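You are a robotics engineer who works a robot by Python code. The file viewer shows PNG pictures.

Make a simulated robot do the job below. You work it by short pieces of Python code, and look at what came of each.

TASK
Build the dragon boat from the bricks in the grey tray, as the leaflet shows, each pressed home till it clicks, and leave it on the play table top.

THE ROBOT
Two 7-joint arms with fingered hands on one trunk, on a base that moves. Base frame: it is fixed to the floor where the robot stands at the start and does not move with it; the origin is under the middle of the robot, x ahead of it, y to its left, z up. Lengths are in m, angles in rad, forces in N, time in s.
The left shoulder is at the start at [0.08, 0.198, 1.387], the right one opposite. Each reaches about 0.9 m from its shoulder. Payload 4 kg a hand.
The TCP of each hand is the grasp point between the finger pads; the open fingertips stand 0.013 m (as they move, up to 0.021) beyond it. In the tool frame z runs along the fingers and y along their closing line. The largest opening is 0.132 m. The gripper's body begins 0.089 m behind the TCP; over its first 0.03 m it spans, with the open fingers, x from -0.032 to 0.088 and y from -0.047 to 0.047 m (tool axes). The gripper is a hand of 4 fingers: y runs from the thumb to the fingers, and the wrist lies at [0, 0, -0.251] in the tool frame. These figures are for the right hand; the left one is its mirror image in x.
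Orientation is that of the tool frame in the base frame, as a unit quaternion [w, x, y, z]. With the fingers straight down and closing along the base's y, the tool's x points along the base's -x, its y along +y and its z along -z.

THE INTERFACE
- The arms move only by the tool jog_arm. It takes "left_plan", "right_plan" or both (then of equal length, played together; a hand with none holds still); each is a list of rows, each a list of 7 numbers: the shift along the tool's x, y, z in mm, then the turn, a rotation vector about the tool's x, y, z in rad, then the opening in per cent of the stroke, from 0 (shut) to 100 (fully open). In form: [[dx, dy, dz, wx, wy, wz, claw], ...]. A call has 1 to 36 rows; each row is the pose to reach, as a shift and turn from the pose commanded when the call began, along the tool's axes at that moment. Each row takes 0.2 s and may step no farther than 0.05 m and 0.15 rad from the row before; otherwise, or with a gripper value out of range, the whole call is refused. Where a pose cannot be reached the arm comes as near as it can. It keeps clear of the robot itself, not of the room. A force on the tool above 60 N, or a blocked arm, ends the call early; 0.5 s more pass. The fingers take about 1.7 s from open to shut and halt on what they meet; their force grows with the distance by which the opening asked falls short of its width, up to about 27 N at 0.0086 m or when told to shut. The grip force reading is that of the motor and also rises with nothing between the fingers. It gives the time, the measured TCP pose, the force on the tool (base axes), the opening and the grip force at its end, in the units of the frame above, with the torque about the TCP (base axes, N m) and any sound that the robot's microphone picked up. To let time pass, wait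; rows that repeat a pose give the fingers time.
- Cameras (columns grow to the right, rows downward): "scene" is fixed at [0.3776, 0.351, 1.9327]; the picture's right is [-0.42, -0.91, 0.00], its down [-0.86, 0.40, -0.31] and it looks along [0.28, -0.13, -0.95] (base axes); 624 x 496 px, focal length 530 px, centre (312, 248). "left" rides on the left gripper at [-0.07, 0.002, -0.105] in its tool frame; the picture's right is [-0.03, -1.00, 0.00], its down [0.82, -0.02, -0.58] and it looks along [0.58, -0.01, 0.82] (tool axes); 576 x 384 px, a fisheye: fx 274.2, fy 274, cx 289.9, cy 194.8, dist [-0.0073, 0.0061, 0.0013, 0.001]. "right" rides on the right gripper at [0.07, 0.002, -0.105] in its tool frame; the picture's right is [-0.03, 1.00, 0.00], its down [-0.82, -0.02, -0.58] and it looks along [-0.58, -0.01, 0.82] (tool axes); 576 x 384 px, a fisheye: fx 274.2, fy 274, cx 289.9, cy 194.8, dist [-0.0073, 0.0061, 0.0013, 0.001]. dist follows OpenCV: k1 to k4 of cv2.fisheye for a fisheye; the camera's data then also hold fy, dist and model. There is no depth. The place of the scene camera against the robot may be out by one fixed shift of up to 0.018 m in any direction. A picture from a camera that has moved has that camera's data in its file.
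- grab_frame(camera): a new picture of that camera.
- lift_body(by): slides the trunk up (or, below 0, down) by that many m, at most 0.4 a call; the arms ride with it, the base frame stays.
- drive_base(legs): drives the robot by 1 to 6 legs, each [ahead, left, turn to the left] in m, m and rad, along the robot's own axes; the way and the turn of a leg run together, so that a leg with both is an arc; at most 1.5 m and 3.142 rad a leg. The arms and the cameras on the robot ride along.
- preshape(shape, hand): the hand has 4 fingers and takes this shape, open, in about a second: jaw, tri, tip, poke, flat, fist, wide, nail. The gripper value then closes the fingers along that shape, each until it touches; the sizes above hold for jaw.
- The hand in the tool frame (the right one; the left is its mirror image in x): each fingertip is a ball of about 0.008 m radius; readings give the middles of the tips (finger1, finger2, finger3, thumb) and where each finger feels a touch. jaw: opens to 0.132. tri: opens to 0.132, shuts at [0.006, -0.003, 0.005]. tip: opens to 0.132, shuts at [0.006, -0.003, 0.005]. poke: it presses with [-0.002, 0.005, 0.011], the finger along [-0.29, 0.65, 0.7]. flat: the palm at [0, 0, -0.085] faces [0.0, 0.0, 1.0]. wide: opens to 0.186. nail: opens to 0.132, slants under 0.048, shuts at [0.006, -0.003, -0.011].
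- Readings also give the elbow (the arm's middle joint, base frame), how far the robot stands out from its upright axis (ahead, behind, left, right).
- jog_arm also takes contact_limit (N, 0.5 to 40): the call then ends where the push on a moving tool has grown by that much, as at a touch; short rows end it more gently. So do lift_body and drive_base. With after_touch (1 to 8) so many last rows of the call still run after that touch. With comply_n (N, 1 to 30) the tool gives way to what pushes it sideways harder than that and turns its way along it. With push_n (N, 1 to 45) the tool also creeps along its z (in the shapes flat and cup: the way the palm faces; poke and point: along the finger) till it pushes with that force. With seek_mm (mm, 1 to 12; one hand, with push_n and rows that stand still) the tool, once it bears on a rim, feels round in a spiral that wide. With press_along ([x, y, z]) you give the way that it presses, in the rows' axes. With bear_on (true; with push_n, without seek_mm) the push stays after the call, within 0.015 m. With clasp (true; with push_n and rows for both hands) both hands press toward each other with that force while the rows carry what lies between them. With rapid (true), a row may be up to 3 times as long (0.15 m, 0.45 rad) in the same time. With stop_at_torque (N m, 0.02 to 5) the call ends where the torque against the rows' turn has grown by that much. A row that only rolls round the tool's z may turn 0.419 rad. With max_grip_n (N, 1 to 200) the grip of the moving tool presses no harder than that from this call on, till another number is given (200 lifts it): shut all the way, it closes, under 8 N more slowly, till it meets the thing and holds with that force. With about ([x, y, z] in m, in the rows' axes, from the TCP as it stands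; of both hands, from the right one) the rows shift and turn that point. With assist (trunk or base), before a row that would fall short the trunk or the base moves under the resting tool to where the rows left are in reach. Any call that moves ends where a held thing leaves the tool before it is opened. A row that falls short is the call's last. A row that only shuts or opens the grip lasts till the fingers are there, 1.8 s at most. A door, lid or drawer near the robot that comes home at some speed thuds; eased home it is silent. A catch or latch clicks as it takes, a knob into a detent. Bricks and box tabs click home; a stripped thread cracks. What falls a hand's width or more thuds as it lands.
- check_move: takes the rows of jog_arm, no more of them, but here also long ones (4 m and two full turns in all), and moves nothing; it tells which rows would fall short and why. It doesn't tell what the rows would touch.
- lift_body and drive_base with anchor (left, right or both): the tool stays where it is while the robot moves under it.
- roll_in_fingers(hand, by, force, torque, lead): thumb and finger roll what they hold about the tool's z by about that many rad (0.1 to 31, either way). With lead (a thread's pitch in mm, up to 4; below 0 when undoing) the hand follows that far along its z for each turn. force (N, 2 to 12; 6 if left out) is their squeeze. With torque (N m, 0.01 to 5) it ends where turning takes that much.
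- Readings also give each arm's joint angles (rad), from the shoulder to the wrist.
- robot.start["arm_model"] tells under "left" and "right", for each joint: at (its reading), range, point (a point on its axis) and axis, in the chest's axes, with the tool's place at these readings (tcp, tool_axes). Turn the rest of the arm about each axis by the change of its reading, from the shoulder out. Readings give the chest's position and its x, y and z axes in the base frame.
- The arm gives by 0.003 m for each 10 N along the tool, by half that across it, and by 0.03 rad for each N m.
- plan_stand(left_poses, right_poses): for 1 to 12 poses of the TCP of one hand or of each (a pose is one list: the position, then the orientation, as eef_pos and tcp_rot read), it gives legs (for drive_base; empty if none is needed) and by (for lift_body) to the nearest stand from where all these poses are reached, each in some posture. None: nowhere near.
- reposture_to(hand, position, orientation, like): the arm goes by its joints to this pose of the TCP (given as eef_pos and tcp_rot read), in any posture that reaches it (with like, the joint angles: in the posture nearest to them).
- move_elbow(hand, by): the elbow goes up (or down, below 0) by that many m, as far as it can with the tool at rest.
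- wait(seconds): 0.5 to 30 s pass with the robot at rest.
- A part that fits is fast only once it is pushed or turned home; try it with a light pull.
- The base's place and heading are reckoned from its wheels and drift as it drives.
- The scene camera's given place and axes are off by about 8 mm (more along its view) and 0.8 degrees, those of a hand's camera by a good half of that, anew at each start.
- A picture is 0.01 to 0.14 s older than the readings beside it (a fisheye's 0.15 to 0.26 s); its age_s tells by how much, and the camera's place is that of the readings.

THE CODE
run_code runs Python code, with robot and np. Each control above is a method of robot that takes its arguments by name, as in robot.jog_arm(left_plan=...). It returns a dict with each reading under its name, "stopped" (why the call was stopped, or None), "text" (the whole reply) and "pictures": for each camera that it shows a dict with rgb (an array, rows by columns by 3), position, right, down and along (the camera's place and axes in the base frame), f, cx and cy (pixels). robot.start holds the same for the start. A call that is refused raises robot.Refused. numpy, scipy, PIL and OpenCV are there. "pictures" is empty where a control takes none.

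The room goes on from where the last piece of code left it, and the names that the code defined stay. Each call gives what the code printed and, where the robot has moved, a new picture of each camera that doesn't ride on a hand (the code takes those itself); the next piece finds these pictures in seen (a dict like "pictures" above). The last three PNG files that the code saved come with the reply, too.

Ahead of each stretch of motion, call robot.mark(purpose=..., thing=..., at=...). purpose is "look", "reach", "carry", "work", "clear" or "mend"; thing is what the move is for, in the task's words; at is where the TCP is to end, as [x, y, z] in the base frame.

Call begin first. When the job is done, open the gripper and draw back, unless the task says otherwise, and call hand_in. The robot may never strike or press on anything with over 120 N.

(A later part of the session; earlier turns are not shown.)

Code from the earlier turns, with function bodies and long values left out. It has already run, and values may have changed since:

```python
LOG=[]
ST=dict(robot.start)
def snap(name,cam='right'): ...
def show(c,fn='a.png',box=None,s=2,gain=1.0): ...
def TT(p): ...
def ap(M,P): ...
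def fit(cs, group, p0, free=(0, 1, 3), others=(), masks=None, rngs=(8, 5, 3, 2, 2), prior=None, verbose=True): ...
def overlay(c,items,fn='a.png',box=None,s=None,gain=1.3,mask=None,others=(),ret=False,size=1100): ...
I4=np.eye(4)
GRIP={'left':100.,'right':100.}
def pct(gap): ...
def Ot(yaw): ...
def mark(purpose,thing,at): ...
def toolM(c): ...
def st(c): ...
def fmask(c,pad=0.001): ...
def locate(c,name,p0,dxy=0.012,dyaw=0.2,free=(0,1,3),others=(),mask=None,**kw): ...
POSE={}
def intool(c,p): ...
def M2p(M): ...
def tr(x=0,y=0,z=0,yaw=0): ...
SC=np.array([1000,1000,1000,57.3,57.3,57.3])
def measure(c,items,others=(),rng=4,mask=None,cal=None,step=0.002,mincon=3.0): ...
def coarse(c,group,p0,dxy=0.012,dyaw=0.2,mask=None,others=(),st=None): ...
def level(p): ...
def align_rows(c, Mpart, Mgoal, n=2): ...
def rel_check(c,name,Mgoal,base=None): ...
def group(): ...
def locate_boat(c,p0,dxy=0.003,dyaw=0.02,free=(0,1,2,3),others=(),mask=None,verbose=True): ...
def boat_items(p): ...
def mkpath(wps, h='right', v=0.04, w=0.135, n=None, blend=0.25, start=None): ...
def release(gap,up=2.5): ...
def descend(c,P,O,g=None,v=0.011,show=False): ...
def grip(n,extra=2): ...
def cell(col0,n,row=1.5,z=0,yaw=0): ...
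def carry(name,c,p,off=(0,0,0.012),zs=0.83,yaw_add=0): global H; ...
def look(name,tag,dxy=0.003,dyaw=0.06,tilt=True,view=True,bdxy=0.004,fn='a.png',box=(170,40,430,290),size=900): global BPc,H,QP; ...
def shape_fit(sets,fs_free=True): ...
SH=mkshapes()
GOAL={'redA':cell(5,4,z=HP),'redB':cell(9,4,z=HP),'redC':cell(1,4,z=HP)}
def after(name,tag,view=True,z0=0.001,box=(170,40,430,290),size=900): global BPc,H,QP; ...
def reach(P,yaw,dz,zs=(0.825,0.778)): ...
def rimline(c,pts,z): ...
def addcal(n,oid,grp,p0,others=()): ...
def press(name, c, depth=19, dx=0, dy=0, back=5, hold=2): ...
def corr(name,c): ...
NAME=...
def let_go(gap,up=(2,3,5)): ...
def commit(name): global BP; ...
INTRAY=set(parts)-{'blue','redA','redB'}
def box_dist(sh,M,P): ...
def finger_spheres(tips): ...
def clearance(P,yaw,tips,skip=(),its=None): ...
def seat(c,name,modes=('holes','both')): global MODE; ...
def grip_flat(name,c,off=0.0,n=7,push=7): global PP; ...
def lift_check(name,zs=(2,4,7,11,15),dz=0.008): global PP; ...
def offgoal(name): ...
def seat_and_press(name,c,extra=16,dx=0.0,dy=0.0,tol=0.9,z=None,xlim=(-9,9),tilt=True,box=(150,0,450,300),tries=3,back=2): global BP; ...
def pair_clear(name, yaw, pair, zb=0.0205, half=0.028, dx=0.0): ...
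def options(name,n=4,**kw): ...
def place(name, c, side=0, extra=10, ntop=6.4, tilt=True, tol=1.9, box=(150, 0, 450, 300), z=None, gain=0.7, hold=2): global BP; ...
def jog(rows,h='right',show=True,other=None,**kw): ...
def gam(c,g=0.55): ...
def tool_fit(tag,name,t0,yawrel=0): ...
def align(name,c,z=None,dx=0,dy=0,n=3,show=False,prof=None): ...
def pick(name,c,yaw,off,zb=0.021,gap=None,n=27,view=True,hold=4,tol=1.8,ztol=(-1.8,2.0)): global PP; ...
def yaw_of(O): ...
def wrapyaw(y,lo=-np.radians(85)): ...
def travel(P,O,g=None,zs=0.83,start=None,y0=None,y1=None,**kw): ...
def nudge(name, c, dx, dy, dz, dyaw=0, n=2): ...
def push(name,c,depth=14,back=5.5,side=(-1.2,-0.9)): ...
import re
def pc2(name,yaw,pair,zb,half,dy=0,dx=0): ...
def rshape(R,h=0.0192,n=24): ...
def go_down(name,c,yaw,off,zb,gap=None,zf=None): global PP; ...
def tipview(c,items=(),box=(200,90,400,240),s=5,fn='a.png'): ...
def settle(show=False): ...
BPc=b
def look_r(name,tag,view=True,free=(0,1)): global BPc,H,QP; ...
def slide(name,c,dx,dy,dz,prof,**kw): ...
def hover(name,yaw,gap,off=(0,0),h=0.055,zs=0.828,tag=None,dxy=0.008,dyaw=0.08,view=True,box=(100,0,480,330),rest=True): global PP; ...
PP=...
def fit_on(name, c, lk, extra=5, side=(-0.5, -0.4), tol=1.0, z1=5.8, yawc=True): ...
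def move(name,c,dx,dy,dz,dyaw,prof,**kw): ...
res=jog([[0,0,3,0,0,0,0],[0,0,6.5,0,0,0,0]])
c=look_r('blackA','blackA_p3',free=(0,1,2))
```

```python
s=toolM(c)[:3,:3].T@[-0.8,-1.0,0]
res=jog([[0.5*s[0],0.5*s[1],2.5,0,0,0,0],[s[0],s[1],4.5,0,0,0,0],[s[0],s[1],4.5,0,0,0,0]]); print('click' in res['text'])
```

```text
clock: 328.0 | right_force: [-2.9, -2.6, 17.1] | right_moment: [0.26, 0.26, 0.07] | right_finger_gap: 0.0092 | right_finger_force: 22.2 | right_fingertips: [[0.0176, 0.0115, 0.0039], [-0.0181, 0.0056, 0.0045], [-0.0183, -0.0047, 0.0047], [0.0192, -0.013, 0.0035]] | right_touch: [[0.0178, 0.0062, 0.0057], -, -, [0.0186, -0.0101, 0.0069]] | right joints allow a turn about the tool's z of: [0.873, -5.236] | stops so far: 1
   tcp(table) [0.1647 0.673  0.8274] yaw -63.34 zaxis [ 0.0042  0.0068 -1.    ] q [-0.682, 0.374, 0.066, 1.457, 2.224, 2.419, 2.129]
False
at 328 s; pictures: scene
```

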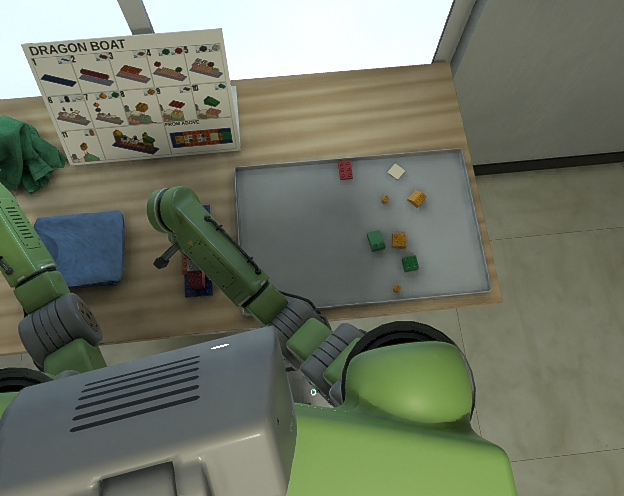

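```python
s=toolM(c)[:3,:3].T@[-0.9,-1.6,0]
res=jog([[0.6*s[0],0.6*s[1],0,0,0,0,0],[s[0],s[1],0.5,0,0,0,0],[s[0],s[1],0.5,0,0,0,0]]); print('click' in res['text'])
```

```text
clock: 328.7 | right_force: [1.8, 2.2, 15.1] | right_moment: [0.29, 0.06, -0.08] | right_finger_gap: 0.0092 | right_finger_force: 22.0 | right_fingertips: [[0.0176, 0.0115, 0.0039], [-0.0181, 0.0056, 0.0045], [-0.0183, -0.0047, 0.0047], [0.0192, -0.0121, 0.0045]] | right_touch: [[0.0182, 0.008, 0.0061], -, -, [0.0181, -0.0084, 0.005]] | right joints allow a turn about the tool's z of: [0.873, -5.236] | stops so far: 1
   tcp(table) [0.1644 0.6724 0.8272] yaw -63.34 zaxis [ 0.0056  0.013  -0.9999] q [-0.677, 0.365, 0.068, 1.468, 2.227, 2.423, 2.124]
False
at 329 s; pictures: scene
```

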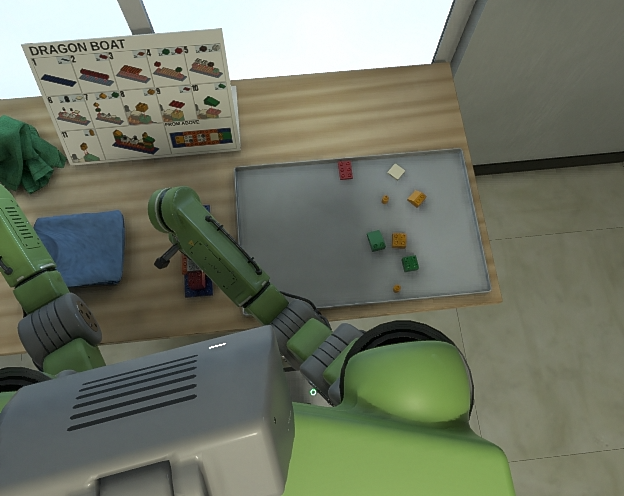

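```python
g=pct(0.024); mark('work',NAME['blackA'],st(c)[0]+[0,0,0.015])
rows=[[0,0,-4,0,0,0,0],[0,0,-7,0,0,0,g],[0,0,-8,0,0,0,g],[0,0,-10,0,0,0,g],[0,0,-20,0,0,0,g],[0,0,-31,0,0,0,g],[0,0,-33,0,0,0,g]]
res=jog(rows); settle(); c=snap('blackA_p5')
BPc=locate_boat(c,BPc,0.004,0.02,others=[(SH['rnd'],TT(BPc)@GOAL['blackA'])])
for nm in('blackA','blackB'):
    q=M2p(TT(BPc)@GOAL[nm]); q=fit(c,[(SH['rnd'],I4)],q,free=(0,1),rngs=(3,2,2),masks=fmask(c)); print(nm,(M2p(np.linalg.inv(TT(BPc)@GOAL[nm])@TT(q))*SC).round(2))
tipview(c,[(SH['rnd'],TT(BPc)@GOAL['blackA'])],box=(220,50,370,190),s=7)
```

```text
clock: 330.6 | right_force: [0.4, -0.2, -0.2] | right_moment: [-0.05, -0.03, 0.01] | right_finger_gap: 0.0229 | right_finger_force: 0.1 | right_fingertips: [[0.0177, 0.0199, 0.0054], [-0.0175, 0.0204, 0.0051], [-0.0181, -0.0194, 0.004], [0.0188, -0.02, 0.0058]] | right joints allow a turn about the tool's z of: [1.047, -5.236] | stops so far: 1
   tcp(table) [0.1628 0.6689 0.8546] yaw -63.44 zaxis [-0.0034  0.0021 -1.    ] q [-0.681, 0.344, 0.145, 1.485, 2.084, 2.594, 1.991]
boat fit mm [190.22 688.37 760.95] deg [0.87 0.   0.  ] n 788 med|r| 0.22
fit mm [150.36 680.1  812.15] deg [0.87 0.   0.  ] n 54 med|r| 0.34
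blackA [-0.43  0.25  0.    0.    0.    0.  ]
Traceback (most recent call last):
  File "code160", line 6, in <module>
    q=M2p(TT(BPc)@GOAL[nm]); q=fit(c,[(SH['rnd'],I4)],q,free=(0,1),rngs=(3,2,2),masks=fmask(c)); print(nm,(M2p(np.linalg.inv(TT(BPc)@GOAL[nm])@TT(q))*SC).round(2))
                               ~~~^^^^^^^^^^^^^^^^^^^^^^^^^^^^^^^^^^^^^^^^^^^^^^^^^^^^^^^^^^^^^
  File "code7", line 116, in fit
    w=np.concatenate([m[4] for ms in mss for m in ms]); r=s.fun[:len(w)][w>0]/w[w>0]
ValueError: need at least one array to concatenate
at 331 s; pictures: scene
```

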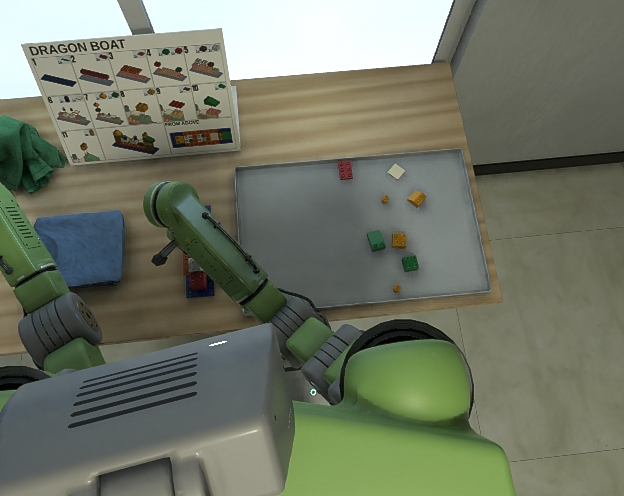

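```python
tipview(c,[(SH['rnd'],TT(BPc)@GOAL['blackA'])],box=(240,70,350,180),s=9)
show(gam(c,0.55),'b.png',box=(240,70,350,180),s=9,gain=1.2)
print((np.linalg.inv(toolM(c))@TT(BPc)@GOAL['blackA'])[:3,3]*1000)
```

```text
[15.6835 -0.3162 42.0153]
at 331 s; pictures: a.png, b.png
```

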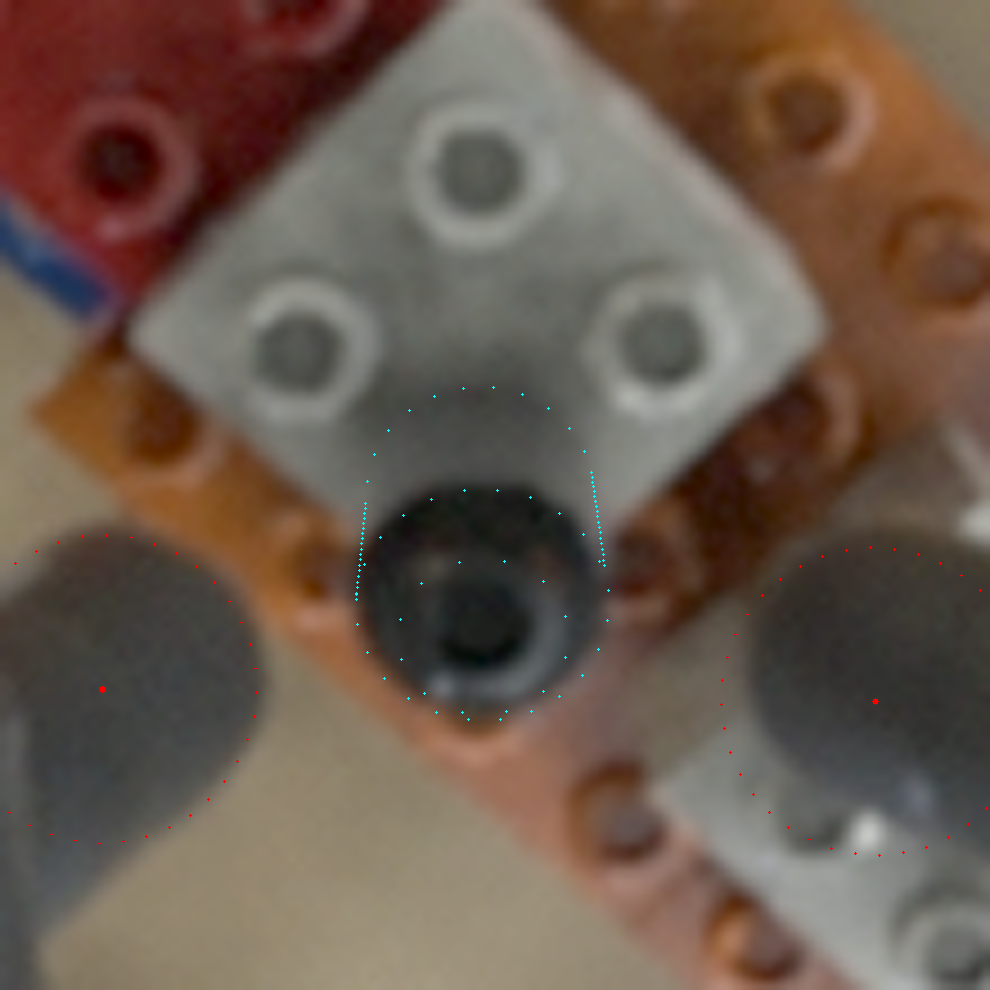

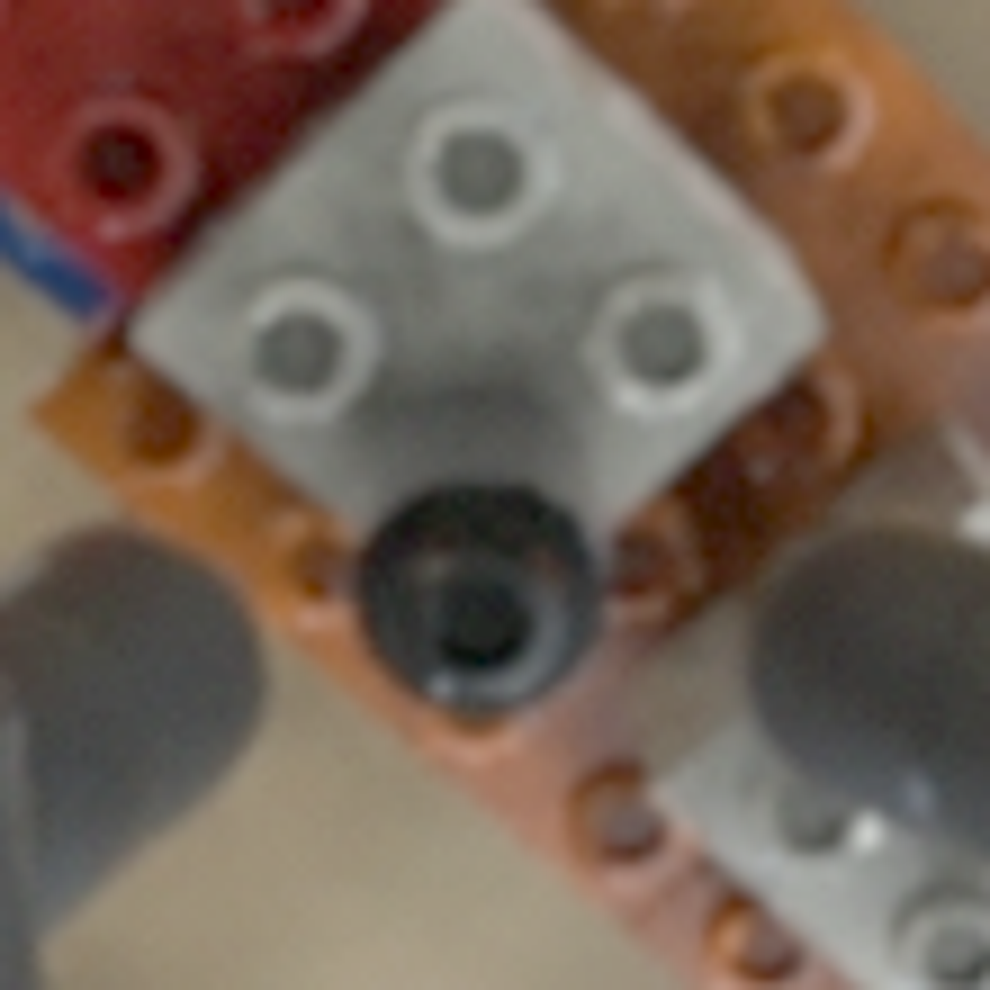

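```python
def top_press(name,c,pair=1,top=0.0237,extra=12,at=(0,0),side=(-0.6,-0.6),pre=2,n=22):
    tg=ap(np.linalg.inv(toolM(c))@TT(BPc)@GOAL[name],[at[0],at[1],top])*1000
    dx,dy=(tg[0]-18*pair),tg[1]-0.4; free=tg[2]-14.0; D=free+extra; print(np.round([dx,dy,free],1))
    s=toolM(c)[:3,:3].T@[side[0],side[1],0]; mark('work',NAME[name],st(c)[0]-[0,0,free/1000])
    rows=[[dx*(i+1)/pre,dy*(i+1)/pre,0] for i in range(pre)]+[[dx,dy,0]]*(1 if GRIP['right']>0 else 0)+[[dx,dy,free*0.7],[dx,dy,free+3],[dx+0.3*s[0],dy+0.3*s[1],free+0.7*extra],[dx+0.6*s[0],dy+0.6*s[1],D],[dx+s[0],dy+s[1],D]]
    res=jog([[*r,0,0,0,0] for r in rows],max_grip_n=n); clk='click' in res['text']; print('CLICK' if clk else 'no click heard'); return clk
clk=top_press('blackA',c)
if not clk:
    r=settle(True); c=snap('blackA_p6'); tipview(c,[(SH['rnd'],TT(BPc)@GOAL['blackA'])],box=(220,50,370,190),s=7)
```

```text
[-2.3 -0.7  4.3]
clock: 333.0 | right_force: [-2.6, -2.9, 21.9] | right_moment: [0.31, 0.28, 0.04] | right_finger_gap: 0.0001 | right_finger_force: 21.5 | right_fingertips: [[0.018, 0.0054, 0.005], [-0.0182, 0.0042, 0.0042], [-0.0174, -0.0052, 0.0042], [0.0191, -0.0055, 0.0052]] | right joints allow a turn about the tool's z of: [0.873, -5.236] | heard: click | stops so far: 1
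   tcp(table) [0.1649 0.6684 0.8453] yaw -63.18 zaxis [ 0.0029  0.0123 -0.9999] q [-0.67, 0.354, 0.112, 1.48, 2.152, 2.524, 2.04]
CLICK
at 333 s; pictures: scene
```

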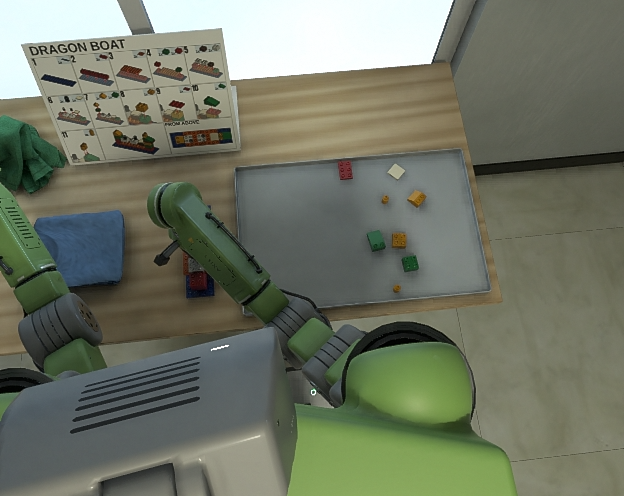

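```python
LAST='blackA'; commit('blackA')
POSE['coneA'][:2]=0.2765,0.235
options('tile',zb=0.0143,half=0.028)
for h in(0.026,0.028): options('greenB',zb=0.021,half=h)
options('yslope',zb=0.020,half=0.028)
INTRAY-={'greenB','yslope','tile'}
options('gold',zb=0.021,half=0.028)
INTRAY-={'gold'}
options('gslope',zb=0.019,half=0.028)
INTRAY|={'greenB','yslope','tile','gold'}
print(SH['s2'].V*1000,SH['s2'].studs*1000); print(SH['s3'].V*1000,SH['s3'].studs*1000)
```

```text
tile -134 near [('wall', 5.6)] far [('wall', -8.4)]
tile -44 near [('wall', -8.4)] far [('wall', 6.8)]
tile 46 near [('wall', -8.4)] far [('wall', 5.6)]
tile 136 near [('wall', 6.8)] far [('wall', -8.4)]
greenB -84 near [('gold', 0.7)] far [('gold', 0.7)]
greenB 6 near [('gold', -4.8)] far [('coneB', 5.7)]
greenB 96 near [('gold', 0.7)] far [('gold', 0.7)]
greenB -174 near [('coneB', 5.7)] far [('gold', -4.8)]
greenB -84 near [('gold', -1.1)] far [('gold', -1.1)]
greenB 6 near [('gold', -4.8)] far [('coneB', 4.6)]
greenB 96 near [('gold', -1.1)] far [('gold', -1.1)]
greenB -174 near [('coneB', 4.6)] far [('gold', -4.8)]
yslope 44 near [('coneA', 10.0)] far [('coneA', 41.4)]
yslope 134 near [('coneA', 9.9)] far [('tile', 29.6)]
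yslope -136 near [('coneA', 41.4)] far [('coneA', 10.0)]
yslope -46 near [('tile', 29.6)] far [('coneA', 9.9)]
gold -99 near [('gslope', 26.4)] far [('gslope', -9.2)]
gold -9 near [('gslope', -2.5)] far [('gslope', -2.5)]
gold 81 near [('gslope', -9.2)] far [('gslope', 26.4)]
gold 171 near [('gslope', -2.5)] far [('gslope', -2.5)]
gslope 10 near [('coneA', 40.7)] far [('coneB', 74.9)]
gslope 100 near [('coneA', 55.6)] far [('coneA', 37.2)]
gslope -170 near [('coneB', 74.9)] far [('coneA', 40.7)]
gslope -80 near [('coneA', 37.2)] far [('coneA', 55.6)]
[[-15.62 -15.62   0.  ]
 [-15.62 -15.62  19.2 ]
 [  0.   -15.62  19.2 ]
 [ 15.62 -15.62   3.4 ]
 [ 15.62 -15.62   0.  ]
 [-15.62  15.62   0.  ]
 [-15.62  15.62  19.2 ]
 [  0.    15.62  19.2 ]
 [ 15.62  15.62   3.4 ]
 [ 15.62  15.62   0.  ]] [[-7.91 -7.91 19.2 ]
 [-7.91  7.91 19.2 ]]
[[-23.53 -15.62   0.  ]
 [-23.53 -15.62  19.2 ]
 [ -7.91 -15.62  19.2 ]
 [ 23.53 -15.62   3.4 ]
 [ 23.53 -15.62   0.  ]
 [-23.53  15.62   0.  ]
 [-23.53  15.62  19.2 ]
 [ -7.91  15.62  19.2 ]
 [ 23.53  15.62   3.4 ]
 [ 23.53  15.62   0.  ]] [[-15.82  -7.91  19.2 ]
 [-15.82   7.91  19.2 ]]
at 333 s; pictures: none, as the robot has not moved
```

```python
yw=POSE['tile'][3]+1.5*np.pi
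c=hover('tile',yw,0.040,off=(0.018,0),zs=0.864,h=0.045,box=(160,20,440,260))
```

```text
tile fit mm [352.14 196.75 763.49] deg [-134.22    0.      0.  ] n 67 med|r| 0.14
tile fit mm [352.33 196.59 764.13] deg [-134.21    0.      0.  ] n 66 med|r| 0.08
(array([21.88,  1.8 , 42.53]), array([ -0.09,   0.18, -88.8 ])) gap 0.0406 q [0.316, 0.555, 0.358, 0.672, 2.515, 1.932, -1.735]
at 340 s; pictures: scene, a.png
```

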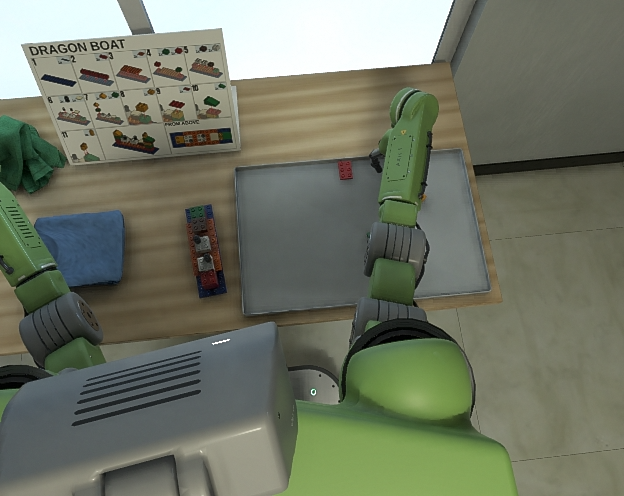

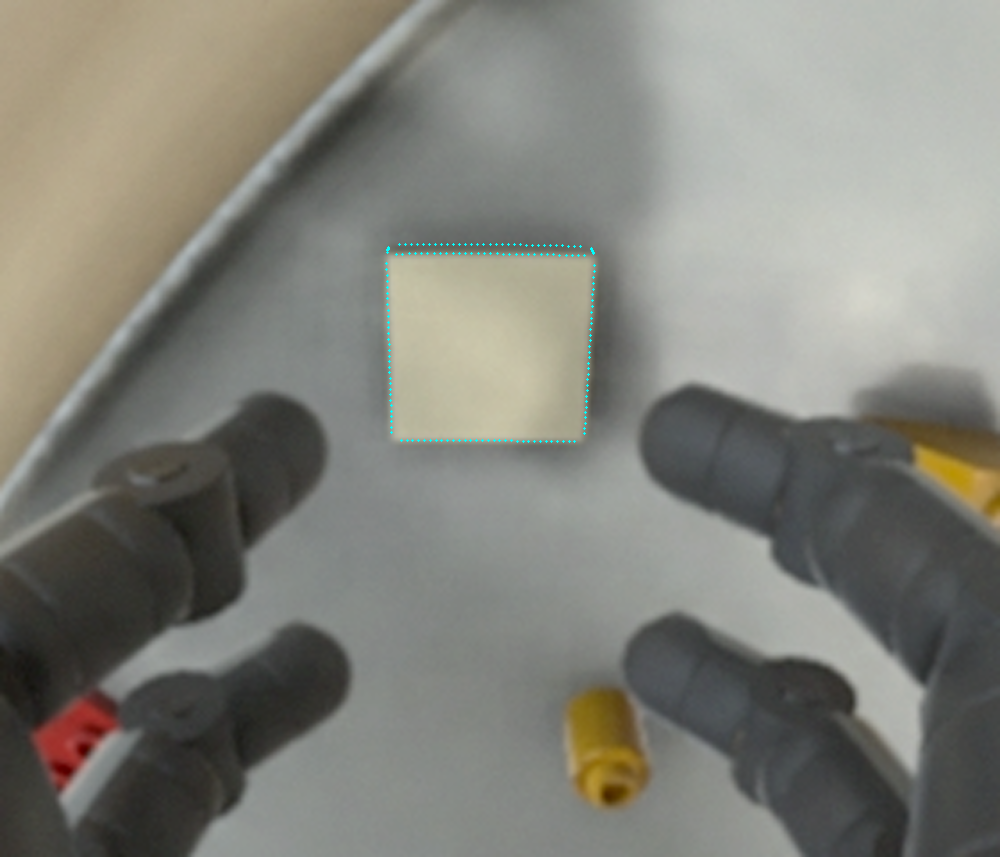

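```python
ctile=c; PPtile=PP.copy()
cs=snap('sc2','scene'); show(cs,'a.png',box=(160,190,260,310),s=9,gain=1.5)
print(LOG[-2][:900])
try:
    b=coarse(cs,group(),np.r_[0.19,0.67,0.7595,np.radians(7),0,0],0.02,0.12); b=fit(cs,group(),b,free=(0,1,3),rngs=(3,2,2)); overlay(cs,boat_items(b),'b.png',gain=1.5,box=(160,190,260,310))
except Exception as e: print('err',e)
```

```text
clock: 339.8
left_eef_pos: [0.9578, 0.8094, 0.9304]
left_tcp_rot: [0.0, -0.079, 0.975, 0.206]
left_force: [-0.4, -0.3, 0.8]
left_moment: [-0.01, 0.01, 0.02]
left_finger_gap: 0.1317
left_finger_force: 0.1
left_shape: jaw
left_fingertips: [[-0.0181, 0.0737, 0.005], [0.0177, 0.0745, 0.0047], [0.0181, -0.0748, 0.0054], [-0.0181, -0.0742, 0.0055]]
left_joint angles: [0.457, 0.075, 1.065, 0.738, 1.876, 2.297, -2.515]
left_elbow: [0.6645, 0.6641, 1.1063]
right_eef_pos: [0.8129, -0.0586, 0.8072]
right_tcp_rot: [0.0, 0.856, -0.517, -0.002]
right_force: [-0.3, 0.2, 0.2]
right_moment: [0.04, 0.0, 0.02]
right_finger_gap: 0.0406
right_finger_force: 0.0
right_shape: jaw
right_fingertips: [[0.018, 0.0278, 0.0049], [-0.0178, 0.0276, 0.0053], [-0.0179, -0.0282, 0.0051], [0.0192, -0.0276, 0.0042]]
right_joint angles: [0.316, 0.555, 0.358, 0.672, 2.515, 1.932, -1.735]
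right_elbow: [0.5651, 0.123, 1.0942]
r
fit mm [191.37 663.94 759.5 ] deg [7.33 0.   0.  ] n 1330 med|r| 0.3
at 340 s; pictures: a.png, b.png
```

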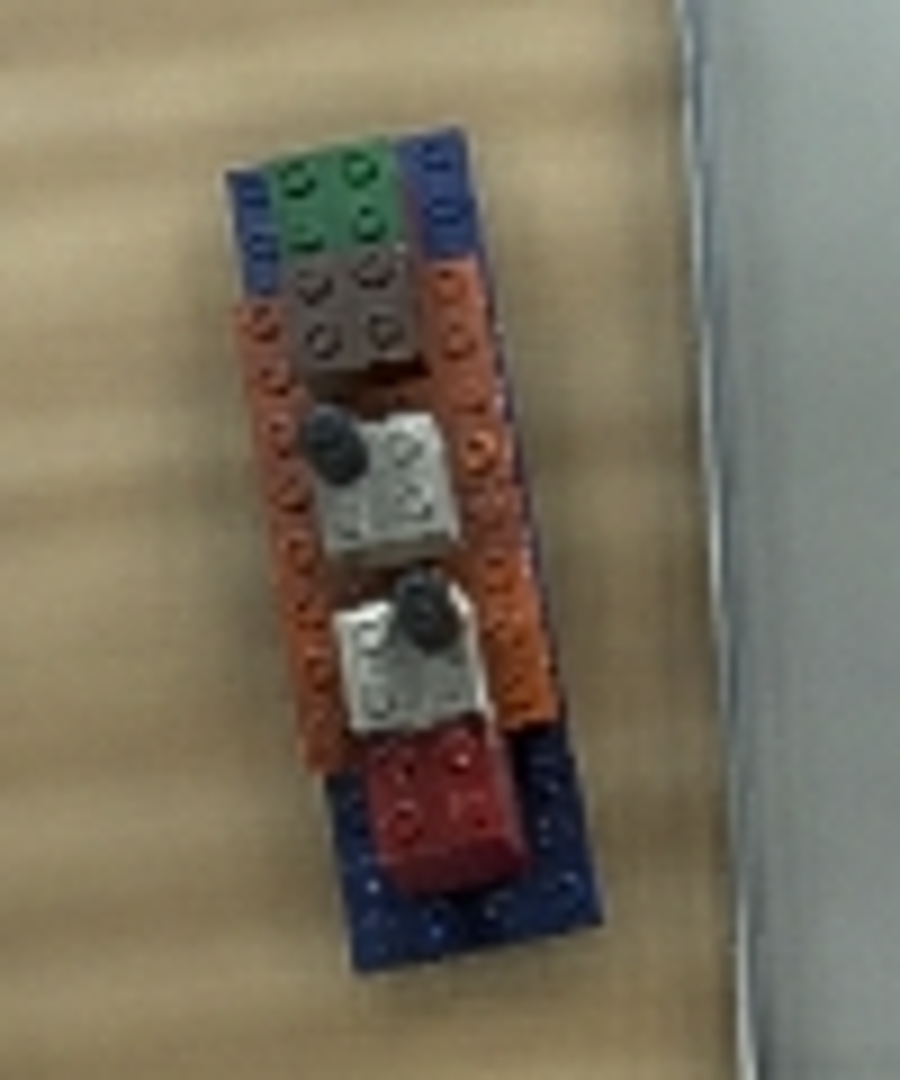

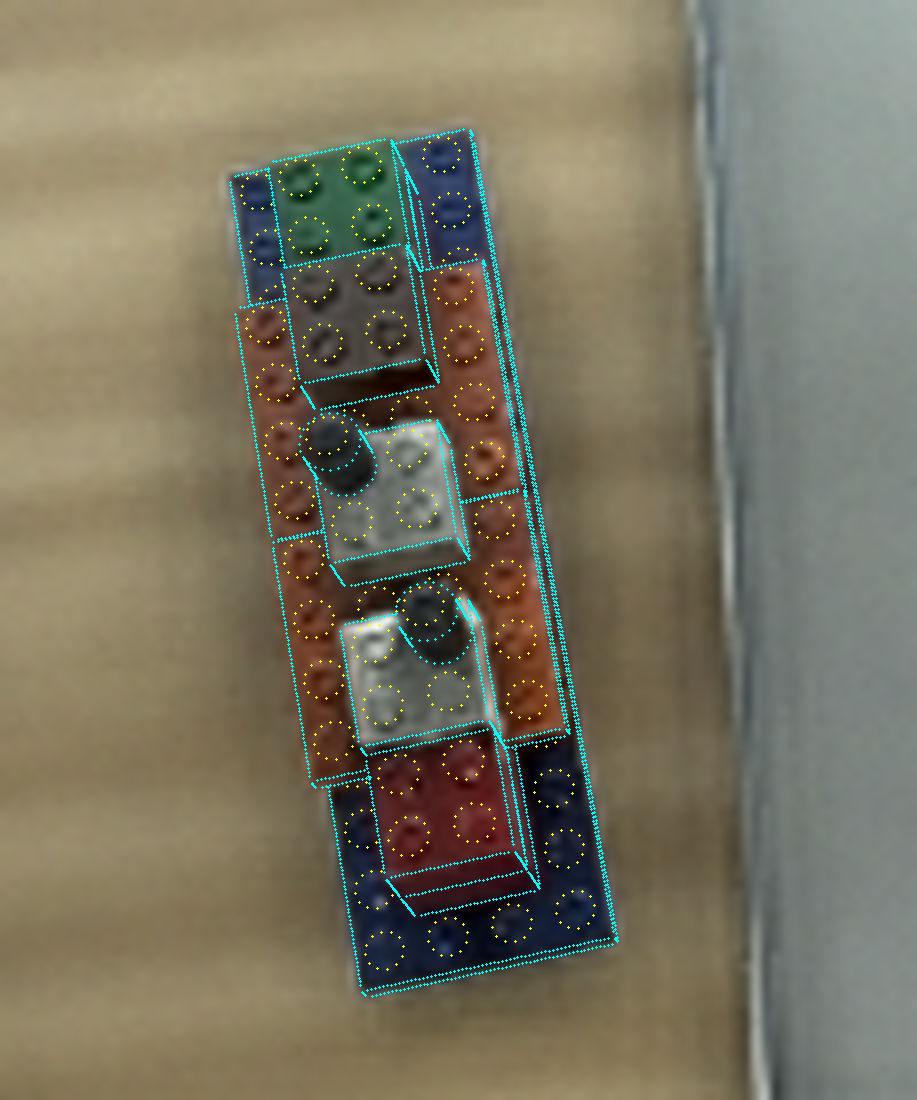

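```python
BP=np.r_[b[:2],0.7595,b[3],0,0]; BPc=BP.copy()
c=ctile; PP=PPtile.copy(); PP[3]+=1.5*np.pi
descend(c,ap(TT(PP),[0.018,0,0.0185]),Ot(PP[3])); settle()
c=snap('tile_1'); PP=locate(c,'tile',PP,0.004,0.02,free=(0,1,2,3)); t,r=intool(c,PP); print(t,r,ST['right_force'])
g=GRIP['right']
jog([[(t[0]-18)*0.7,(t[1]-0.5)*0.7,max(0,t[2]-14.3)+0.5,0,0,0,g]]*4,push_n=5); settle(True)
c=snap('tile_2'); PP=locate(c,'tile',PP,0.003,0.02,free=(0,1,2,3)); print(intool(c,PP))
tipview(c,[(SH['tile'],TT(PP))])
```

```text
tile fit mm [352.38 196.35 764.34] deg [135.75   0.     0.  ] n 72 med|r| 0.12
[17.87  0.44 19.28] [-0.09 -0.12 -0.27] [0.0, 0.3, -0.3]
clock: 343.1 | right_force: [-0.5, 0.4, 7.7] | right_mean force: [-1.03, -0.1, 5.48] | right_moment: [0.1, 0.09, 0.02] | right_finger_gap: 0.0407 | right_finger_force: 0.1 | right_fingertips: [[0.018, 0.0278, 0.0049], [-0.0178, 0.0276, 0.0053], [-0.0179, -0.0282, 0.0051], [0.0192, -0.0276, 0.0042]] | right_touch: [-, [-0.0201, 0.0275, 0.0135], [-0.0198, -0.0266, 0.0135], -] | right joints allow a turn about the tool's z of: [4.538, -1.396] | stops so far: 1
   tcp(table) [0.3406 0.2056 0.7772] yaw 116.4 zaxis [ 0.0023 -0.0038 -1.    ] q [0.321, 0.634, 0.237, 0.609, 2.59, 1.778, -1.642]
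clock: 343.6 | right_force: [-0.7, 0.3, 7.4] | right_mean force: [-0.2, -0.45, 7.21] | right_moment: [0.08, 0.15, 0.03] | right_finger_gap: 0.0403 | right_finger_force: 0.2 | right_fingertips: [[0.018, 0.0278, 0.0049], [-0.0178, 0.0276, 0.0053], [-0.0179, -0.0282, 0.0051], [0.0192, -0.0276, 0.0042]] | right_touch: [-, [-0.0191, 0.0278, 0.0139], [-0.0192, -0.0261, 0.0152], -] | stops so far: 1
   tcp(table) [0.3406 0.2056 0.7774] yaw 116.4 zaxis [ 0.0023 -0.0038 -1.    ] q [0.321, 0.635, 0.237, 0.607, 2.59, 1.78, -1.642]
tile fit mm [353.33 197.23 763.85] deg [135.77   0.     0.  ] n 66 med|r| 0.11
(array([17.1 ,  1.6 , 14.16]), array([-0.05, -0.11, -0.23]))
at 344 s; pictures: scene, a.png
```

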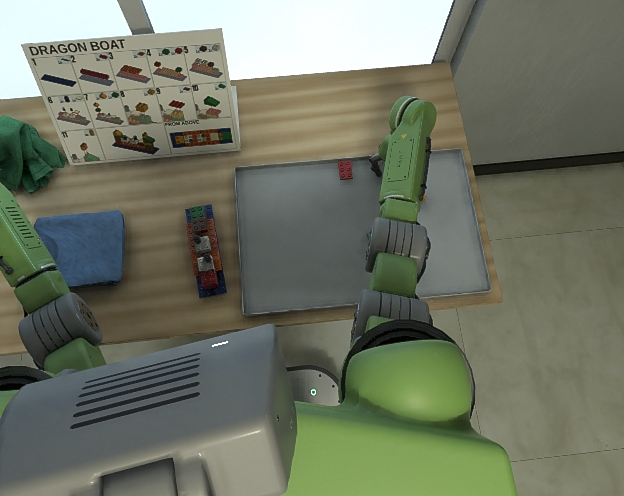

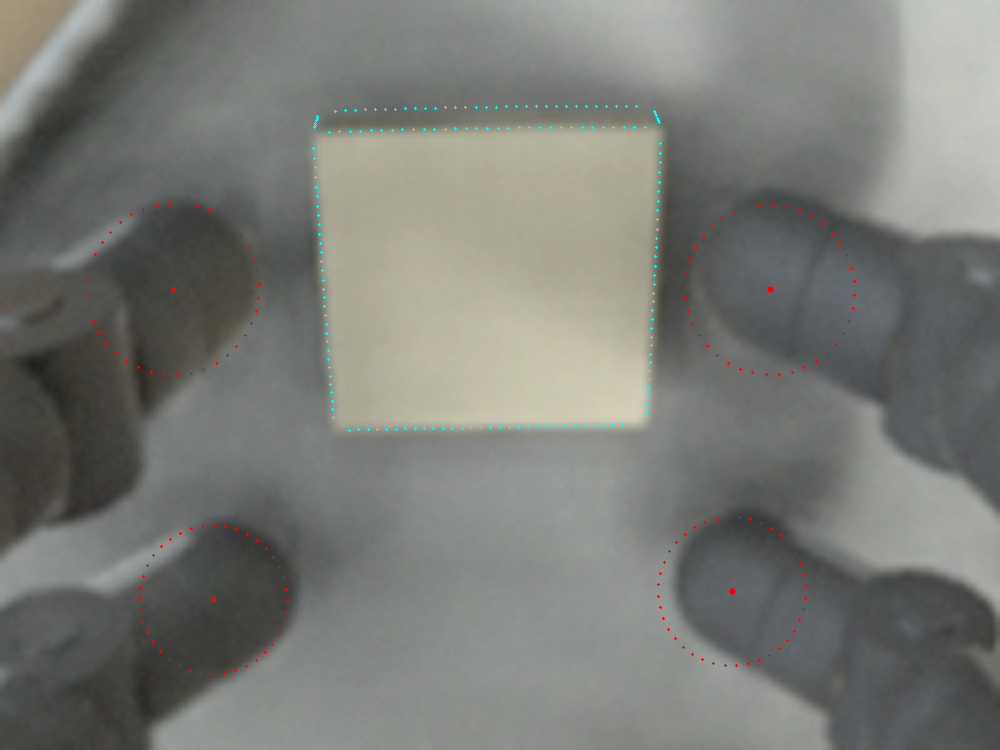

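```python
jog([[0,0,0,0,0,0,0]]*4,max_grip_n=7); settle(True)
c=snap('tile_3'); PP=locate(c,'tile',PP,0.003,0.06,free=(0,1,2,3)); print(intool(c,PP))
if ST['right_touch'][0] is not None and ST['right_touch'][3] is not None:
    mark('carry',NAME['tile'],(TT(BP)@GOAL['tile'])[:3,3]+[0.018,0,0.014]); Hh=np.linalg.inv(toolM(c))@TT(PP)
    jog([[0,0,-z,0,0,0,0] for z in (2,4,7,11,16)]); settle(True)
    c=snap('tile_4'); q=M2p(toolM(c)@Hh@tr(z=-0.001)); q=locate(c,'tile',q,0.003,0.06,free=(0,1,2,3)); q=locate(c,'tile',q,0,free=(0,1,2,3,4,5)); print(intool(c,q)); PP=q
tipview(c,[(SH['tile'],TT(PP))])
```

```text
clock: 345.5 | right_force: [0.2, 0.2, 6.0] | right_mean force: [-0.31, -0.09, 6.49] | right_moment: [-0.02, 0.04, -0.02] | right_finger_gap: 0.0212 | right_finger_force: 0.1 | right_fingertips: [[0.0187, 0.0237, 0.0054], [-0.0184, 0.0097, 0.0054], [-0.0183, -0.0068, 0.0048], [0.0182, -0.0228, 0.0057]] | right_touch: [[0.0167, 0.0219, 0.013], [-0.0207, 0.0092, 0.014], [-0.0211, -0.0056, 0.0138], [0.0145, -0.0229, 0.0136]] | right joints allow a turn about the tool's z of: [4.538, -1.396] | stops so far: 1
   tcp(table) [0.3408 0.2059 0.7769] yaw 116.4 zaxis [ 0.0057 -0.0059 -1.    ] q [0.321, 0.632, 0.239, 0.613, 2.592, 1.778, -1.641]
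clock: 346.0 | right_force: [0.2, 0.2, 6.2] | right_mean force: [0.17, -0.1, 6.01] | right_moment: [0.1, 0.05, 0.01] | right_finger_gap: 0.0188 | right_finger_force: 7.1 | right_fingertips: [[0.0191, 0.0242, 0.0048], [-0.0182, 0.0083, 0.005], [-0.0174, -0.0064, 0.0049], [0.0182, -0.0228, 0.0057]] | right_touch: [-, [-0.0184, 0.005, 0.0113], [-0.0191, -0.0028, 0.012], -] | stops so far: 1
   tcp(table) [0.3409 0.2058 0.7773] yaw 116.4 zaxis [ 0.0051 -0.0032 -1.    ] q [0.321, 0.634, 0.239, 0.611, 2.592, 1.778, -1.642]
tile fit mm [353.78 197.72 763.96] deg [135.81   0.     0.  ] n 56 med|r| 0.1
(array([17.05,  1.18, 13.91]), array([-0.15, -0.17, -0.26]))
at 346 s; pictures: scene, a.png
```

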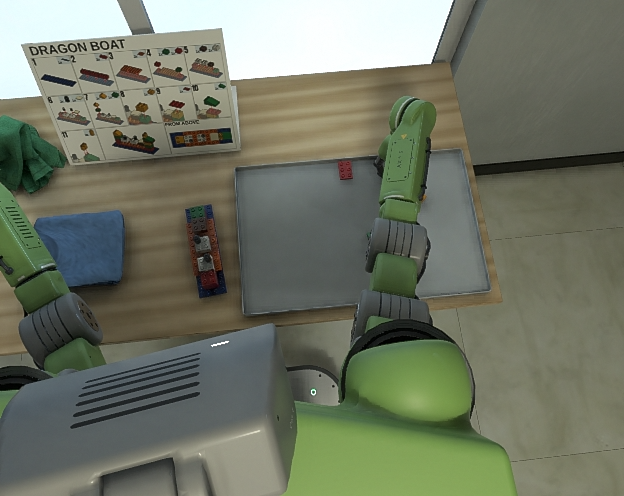

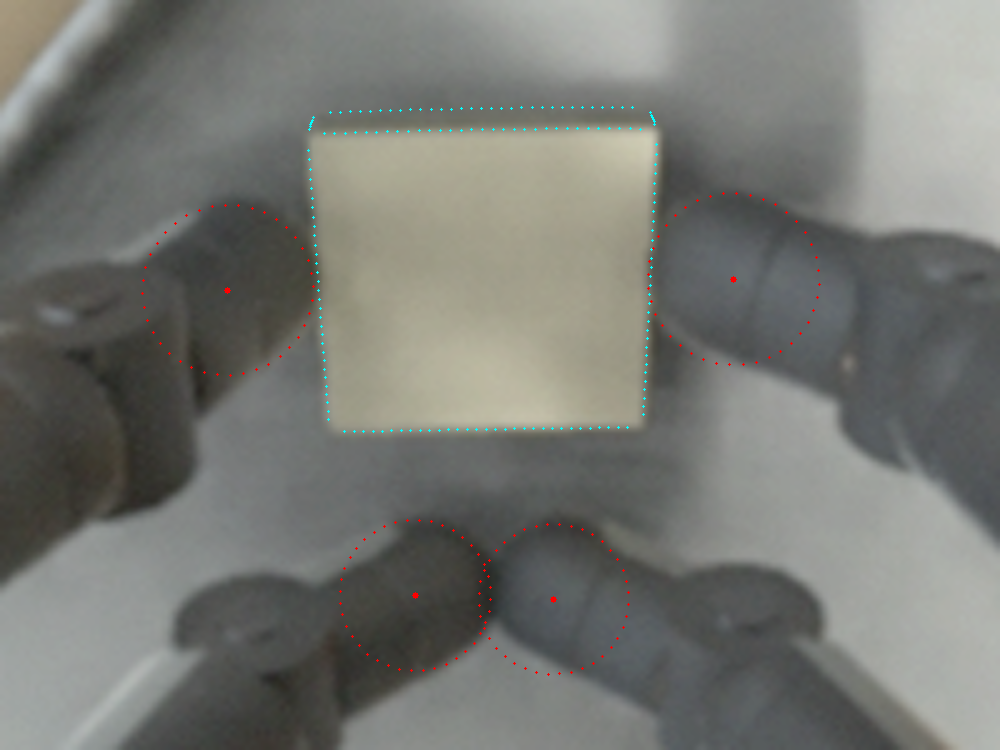

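```python
jog([[0,0,0,0,0,0,0]]*2,max_grip_n=15); settle(True)
c=snap('tile_3'); PP=locate(c,'tile',PP,0.003,0.06,free=(0,1,2,3)); print(intool(c,PP))
tipview(c,[(SH['tile'],TT(PP))])
```

```text
clock: 346.6 | right_force: [-1.1, -0.3, 5.2] | right_mean force: [0.1, 0.4, 5.77] | right_moment: [-0.05, -0.01, 0.0] | right_finger_gap: 0.0177 | right_finger_force: 4.7 | right_fingertips: [[0.0177, 0.0224, 0.0035], [-0.0178, 0.0065, 0.0051], [-0.0179, -0.0041, 0.0049], [0.0186, -0.0202, 0.0051]] | right_touch: [[0.0171, 0.0173, 0.0079], -, -, [0.0189, -0.015, 0.0077]] | right joints allow a turn about the tool's z of: [4.538, -1.396] | stops so far: 1
   tcp(table) [0.3409 0.2058 0.7769] yaw 116.4 zaxis [ 0.0057 -0.0059 -1.    ] q [0.321, 0.63, 0.241, 0.614, 2.592, 1.777, -1.641]
clock: 347.1 | right_force: [-0.9, -0.2, 5.5] | right_mean force: [-0.19, 0.63, 5.46] | right_moment: [-0.01, -0.02, -0.01] | right_finger_gap: 0.0176 | right_finger_force: 4.8 | right_fingertips: [[0.0186, 0.0205, 0.0037], [-0.0178, 0.0065, 0.0051], [-0.0179, -0.0041, 0.0049], [0.0186, -0.0202, 0.0051]] | right_touch: [[0.0188, 0.0173, 0.008], -, -, [0.0186, -0.0146, 0.0088]] | stops so far: 1
   tcp(table) [0.3409 0.2058 0.7769] yaw 116.24 zaxis [ 0.0068 -0.0042 -1.    ] q [0.321, 0.628, 0.241, 0.614, 2.592, 1.777, -1.641]
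tile fit mm [353.66 195.95 764.59] deg [135.88   0.     0.  ] n 54 med|r| 0.16
(array([16.89,  1.31, 13.93]), array([-0.2 , -0.33, -0.39]))
at 347 s; pictures: scene, a.png
```

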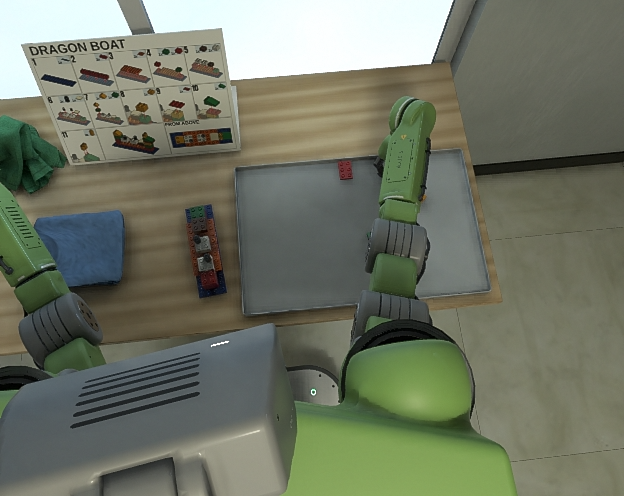

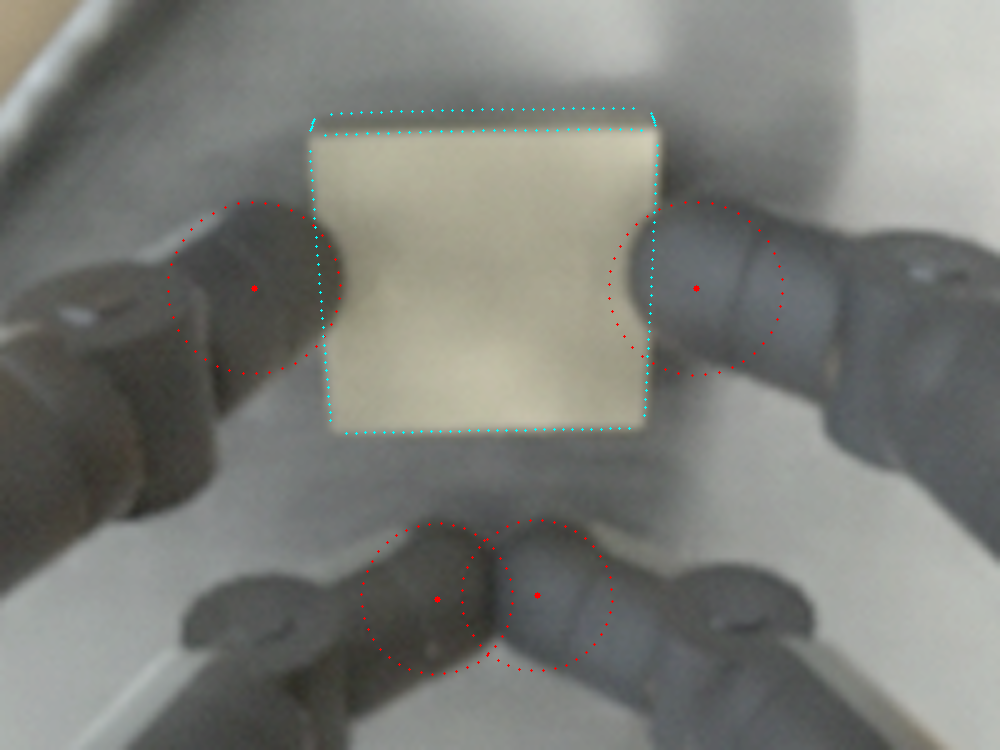

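```python
mark('carry',NAME['tile'],(TT(BP)@GOAL['tile'])[:3,3]+[0.018,0,0.014]); Hh=np.linalg.inv(toolM(c))@TT(PP)
jog([[0,0,-z,0,0,0,0] for z in (2,4,7,11)]); settle(True)
c=snap('tile_4'); q=M2p(toolM(c)@Hh@tr(z=-0.002)); q=locate(c,'tile',q,0.003,0.06,free=(0,1,2,3)); q=locate(c,'tile',q,0,free=(0,1,2,3,4,5)); print(intool(c,q)); PP=q
tipview(c,[(SH['tile'],TT(PP))])
```

```text
clock: 348.7 | right_force: [0.9, -0.2, 0.2] | right_moment: [0.01, -0.04, 0.01] | right_finger_gap: 0.0035 | right_finger_force: 0.0 | right_fingertips: [[0.0181, 0.0131, 0.0046], [-0.0175, 0.0072, 0.0055], [-0.0174, -0.0061, 0.0059], [0.0192, -0.0122, 0.0055]] | right joints allow a turn about the tool's z of: [4.538, -1.396] | stops so far: 1 | stopped in row 4 (right hand): the held thing left the tool; the commanded pose is now the measured one
   tcp(table) [0.3384 0.2068 0.7855] yaw 116.4 zaxis [ 0.0034 -0.0021 -1.    ] q [0.323, 0.604, 0.276, 0.634, 2.571, 1.822, -1.663]
STOPPED: stopped in row 4 (right hand): the held thing left the tool; the commanded pose is now the measured one
left_eef_pos: [0.9577, 0.8094, 0.9306]
clock: 349.2 | right_force: [-0.4, -0.3, 0.5] | right_mean force: [0.0, 0.07, 0.12] | right_moment: [-0.05, 0.04, -0.03] | right_finger_gap: 0.0 | right_finger_force: 13.6 | right_fingertips: [[0.0178, 0.0064, 0.0051], [-0.0183, 0.0059, 0.0058], [-0.0174, -0.0061, 0.0059], [0.0184, -0.0065, 0.005]] | stops so far: 1
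   tcp(table) [0.3386 0.2068 0.7857] yaw 116.4 zaxis [ 0.0034 -0.0021 -1.    ] q [0.323, 0.604, 0.276, 0.634, 2.571, 1.822, -1.663]
tile fit mm [351.65 197.31 766.34] deg [135.98  -0.01   0.27] n 29 med|r| 0.18
tile fit mm [351.59 197.14 769.01] deg [136.25  10.29  13.59] n 45 med|r| 0.1
(array([16.07,  0.36, 16.27]), array([ -2.08, -17.07,  -0.72]))
at 349 s; pictures: scene, a.png
```

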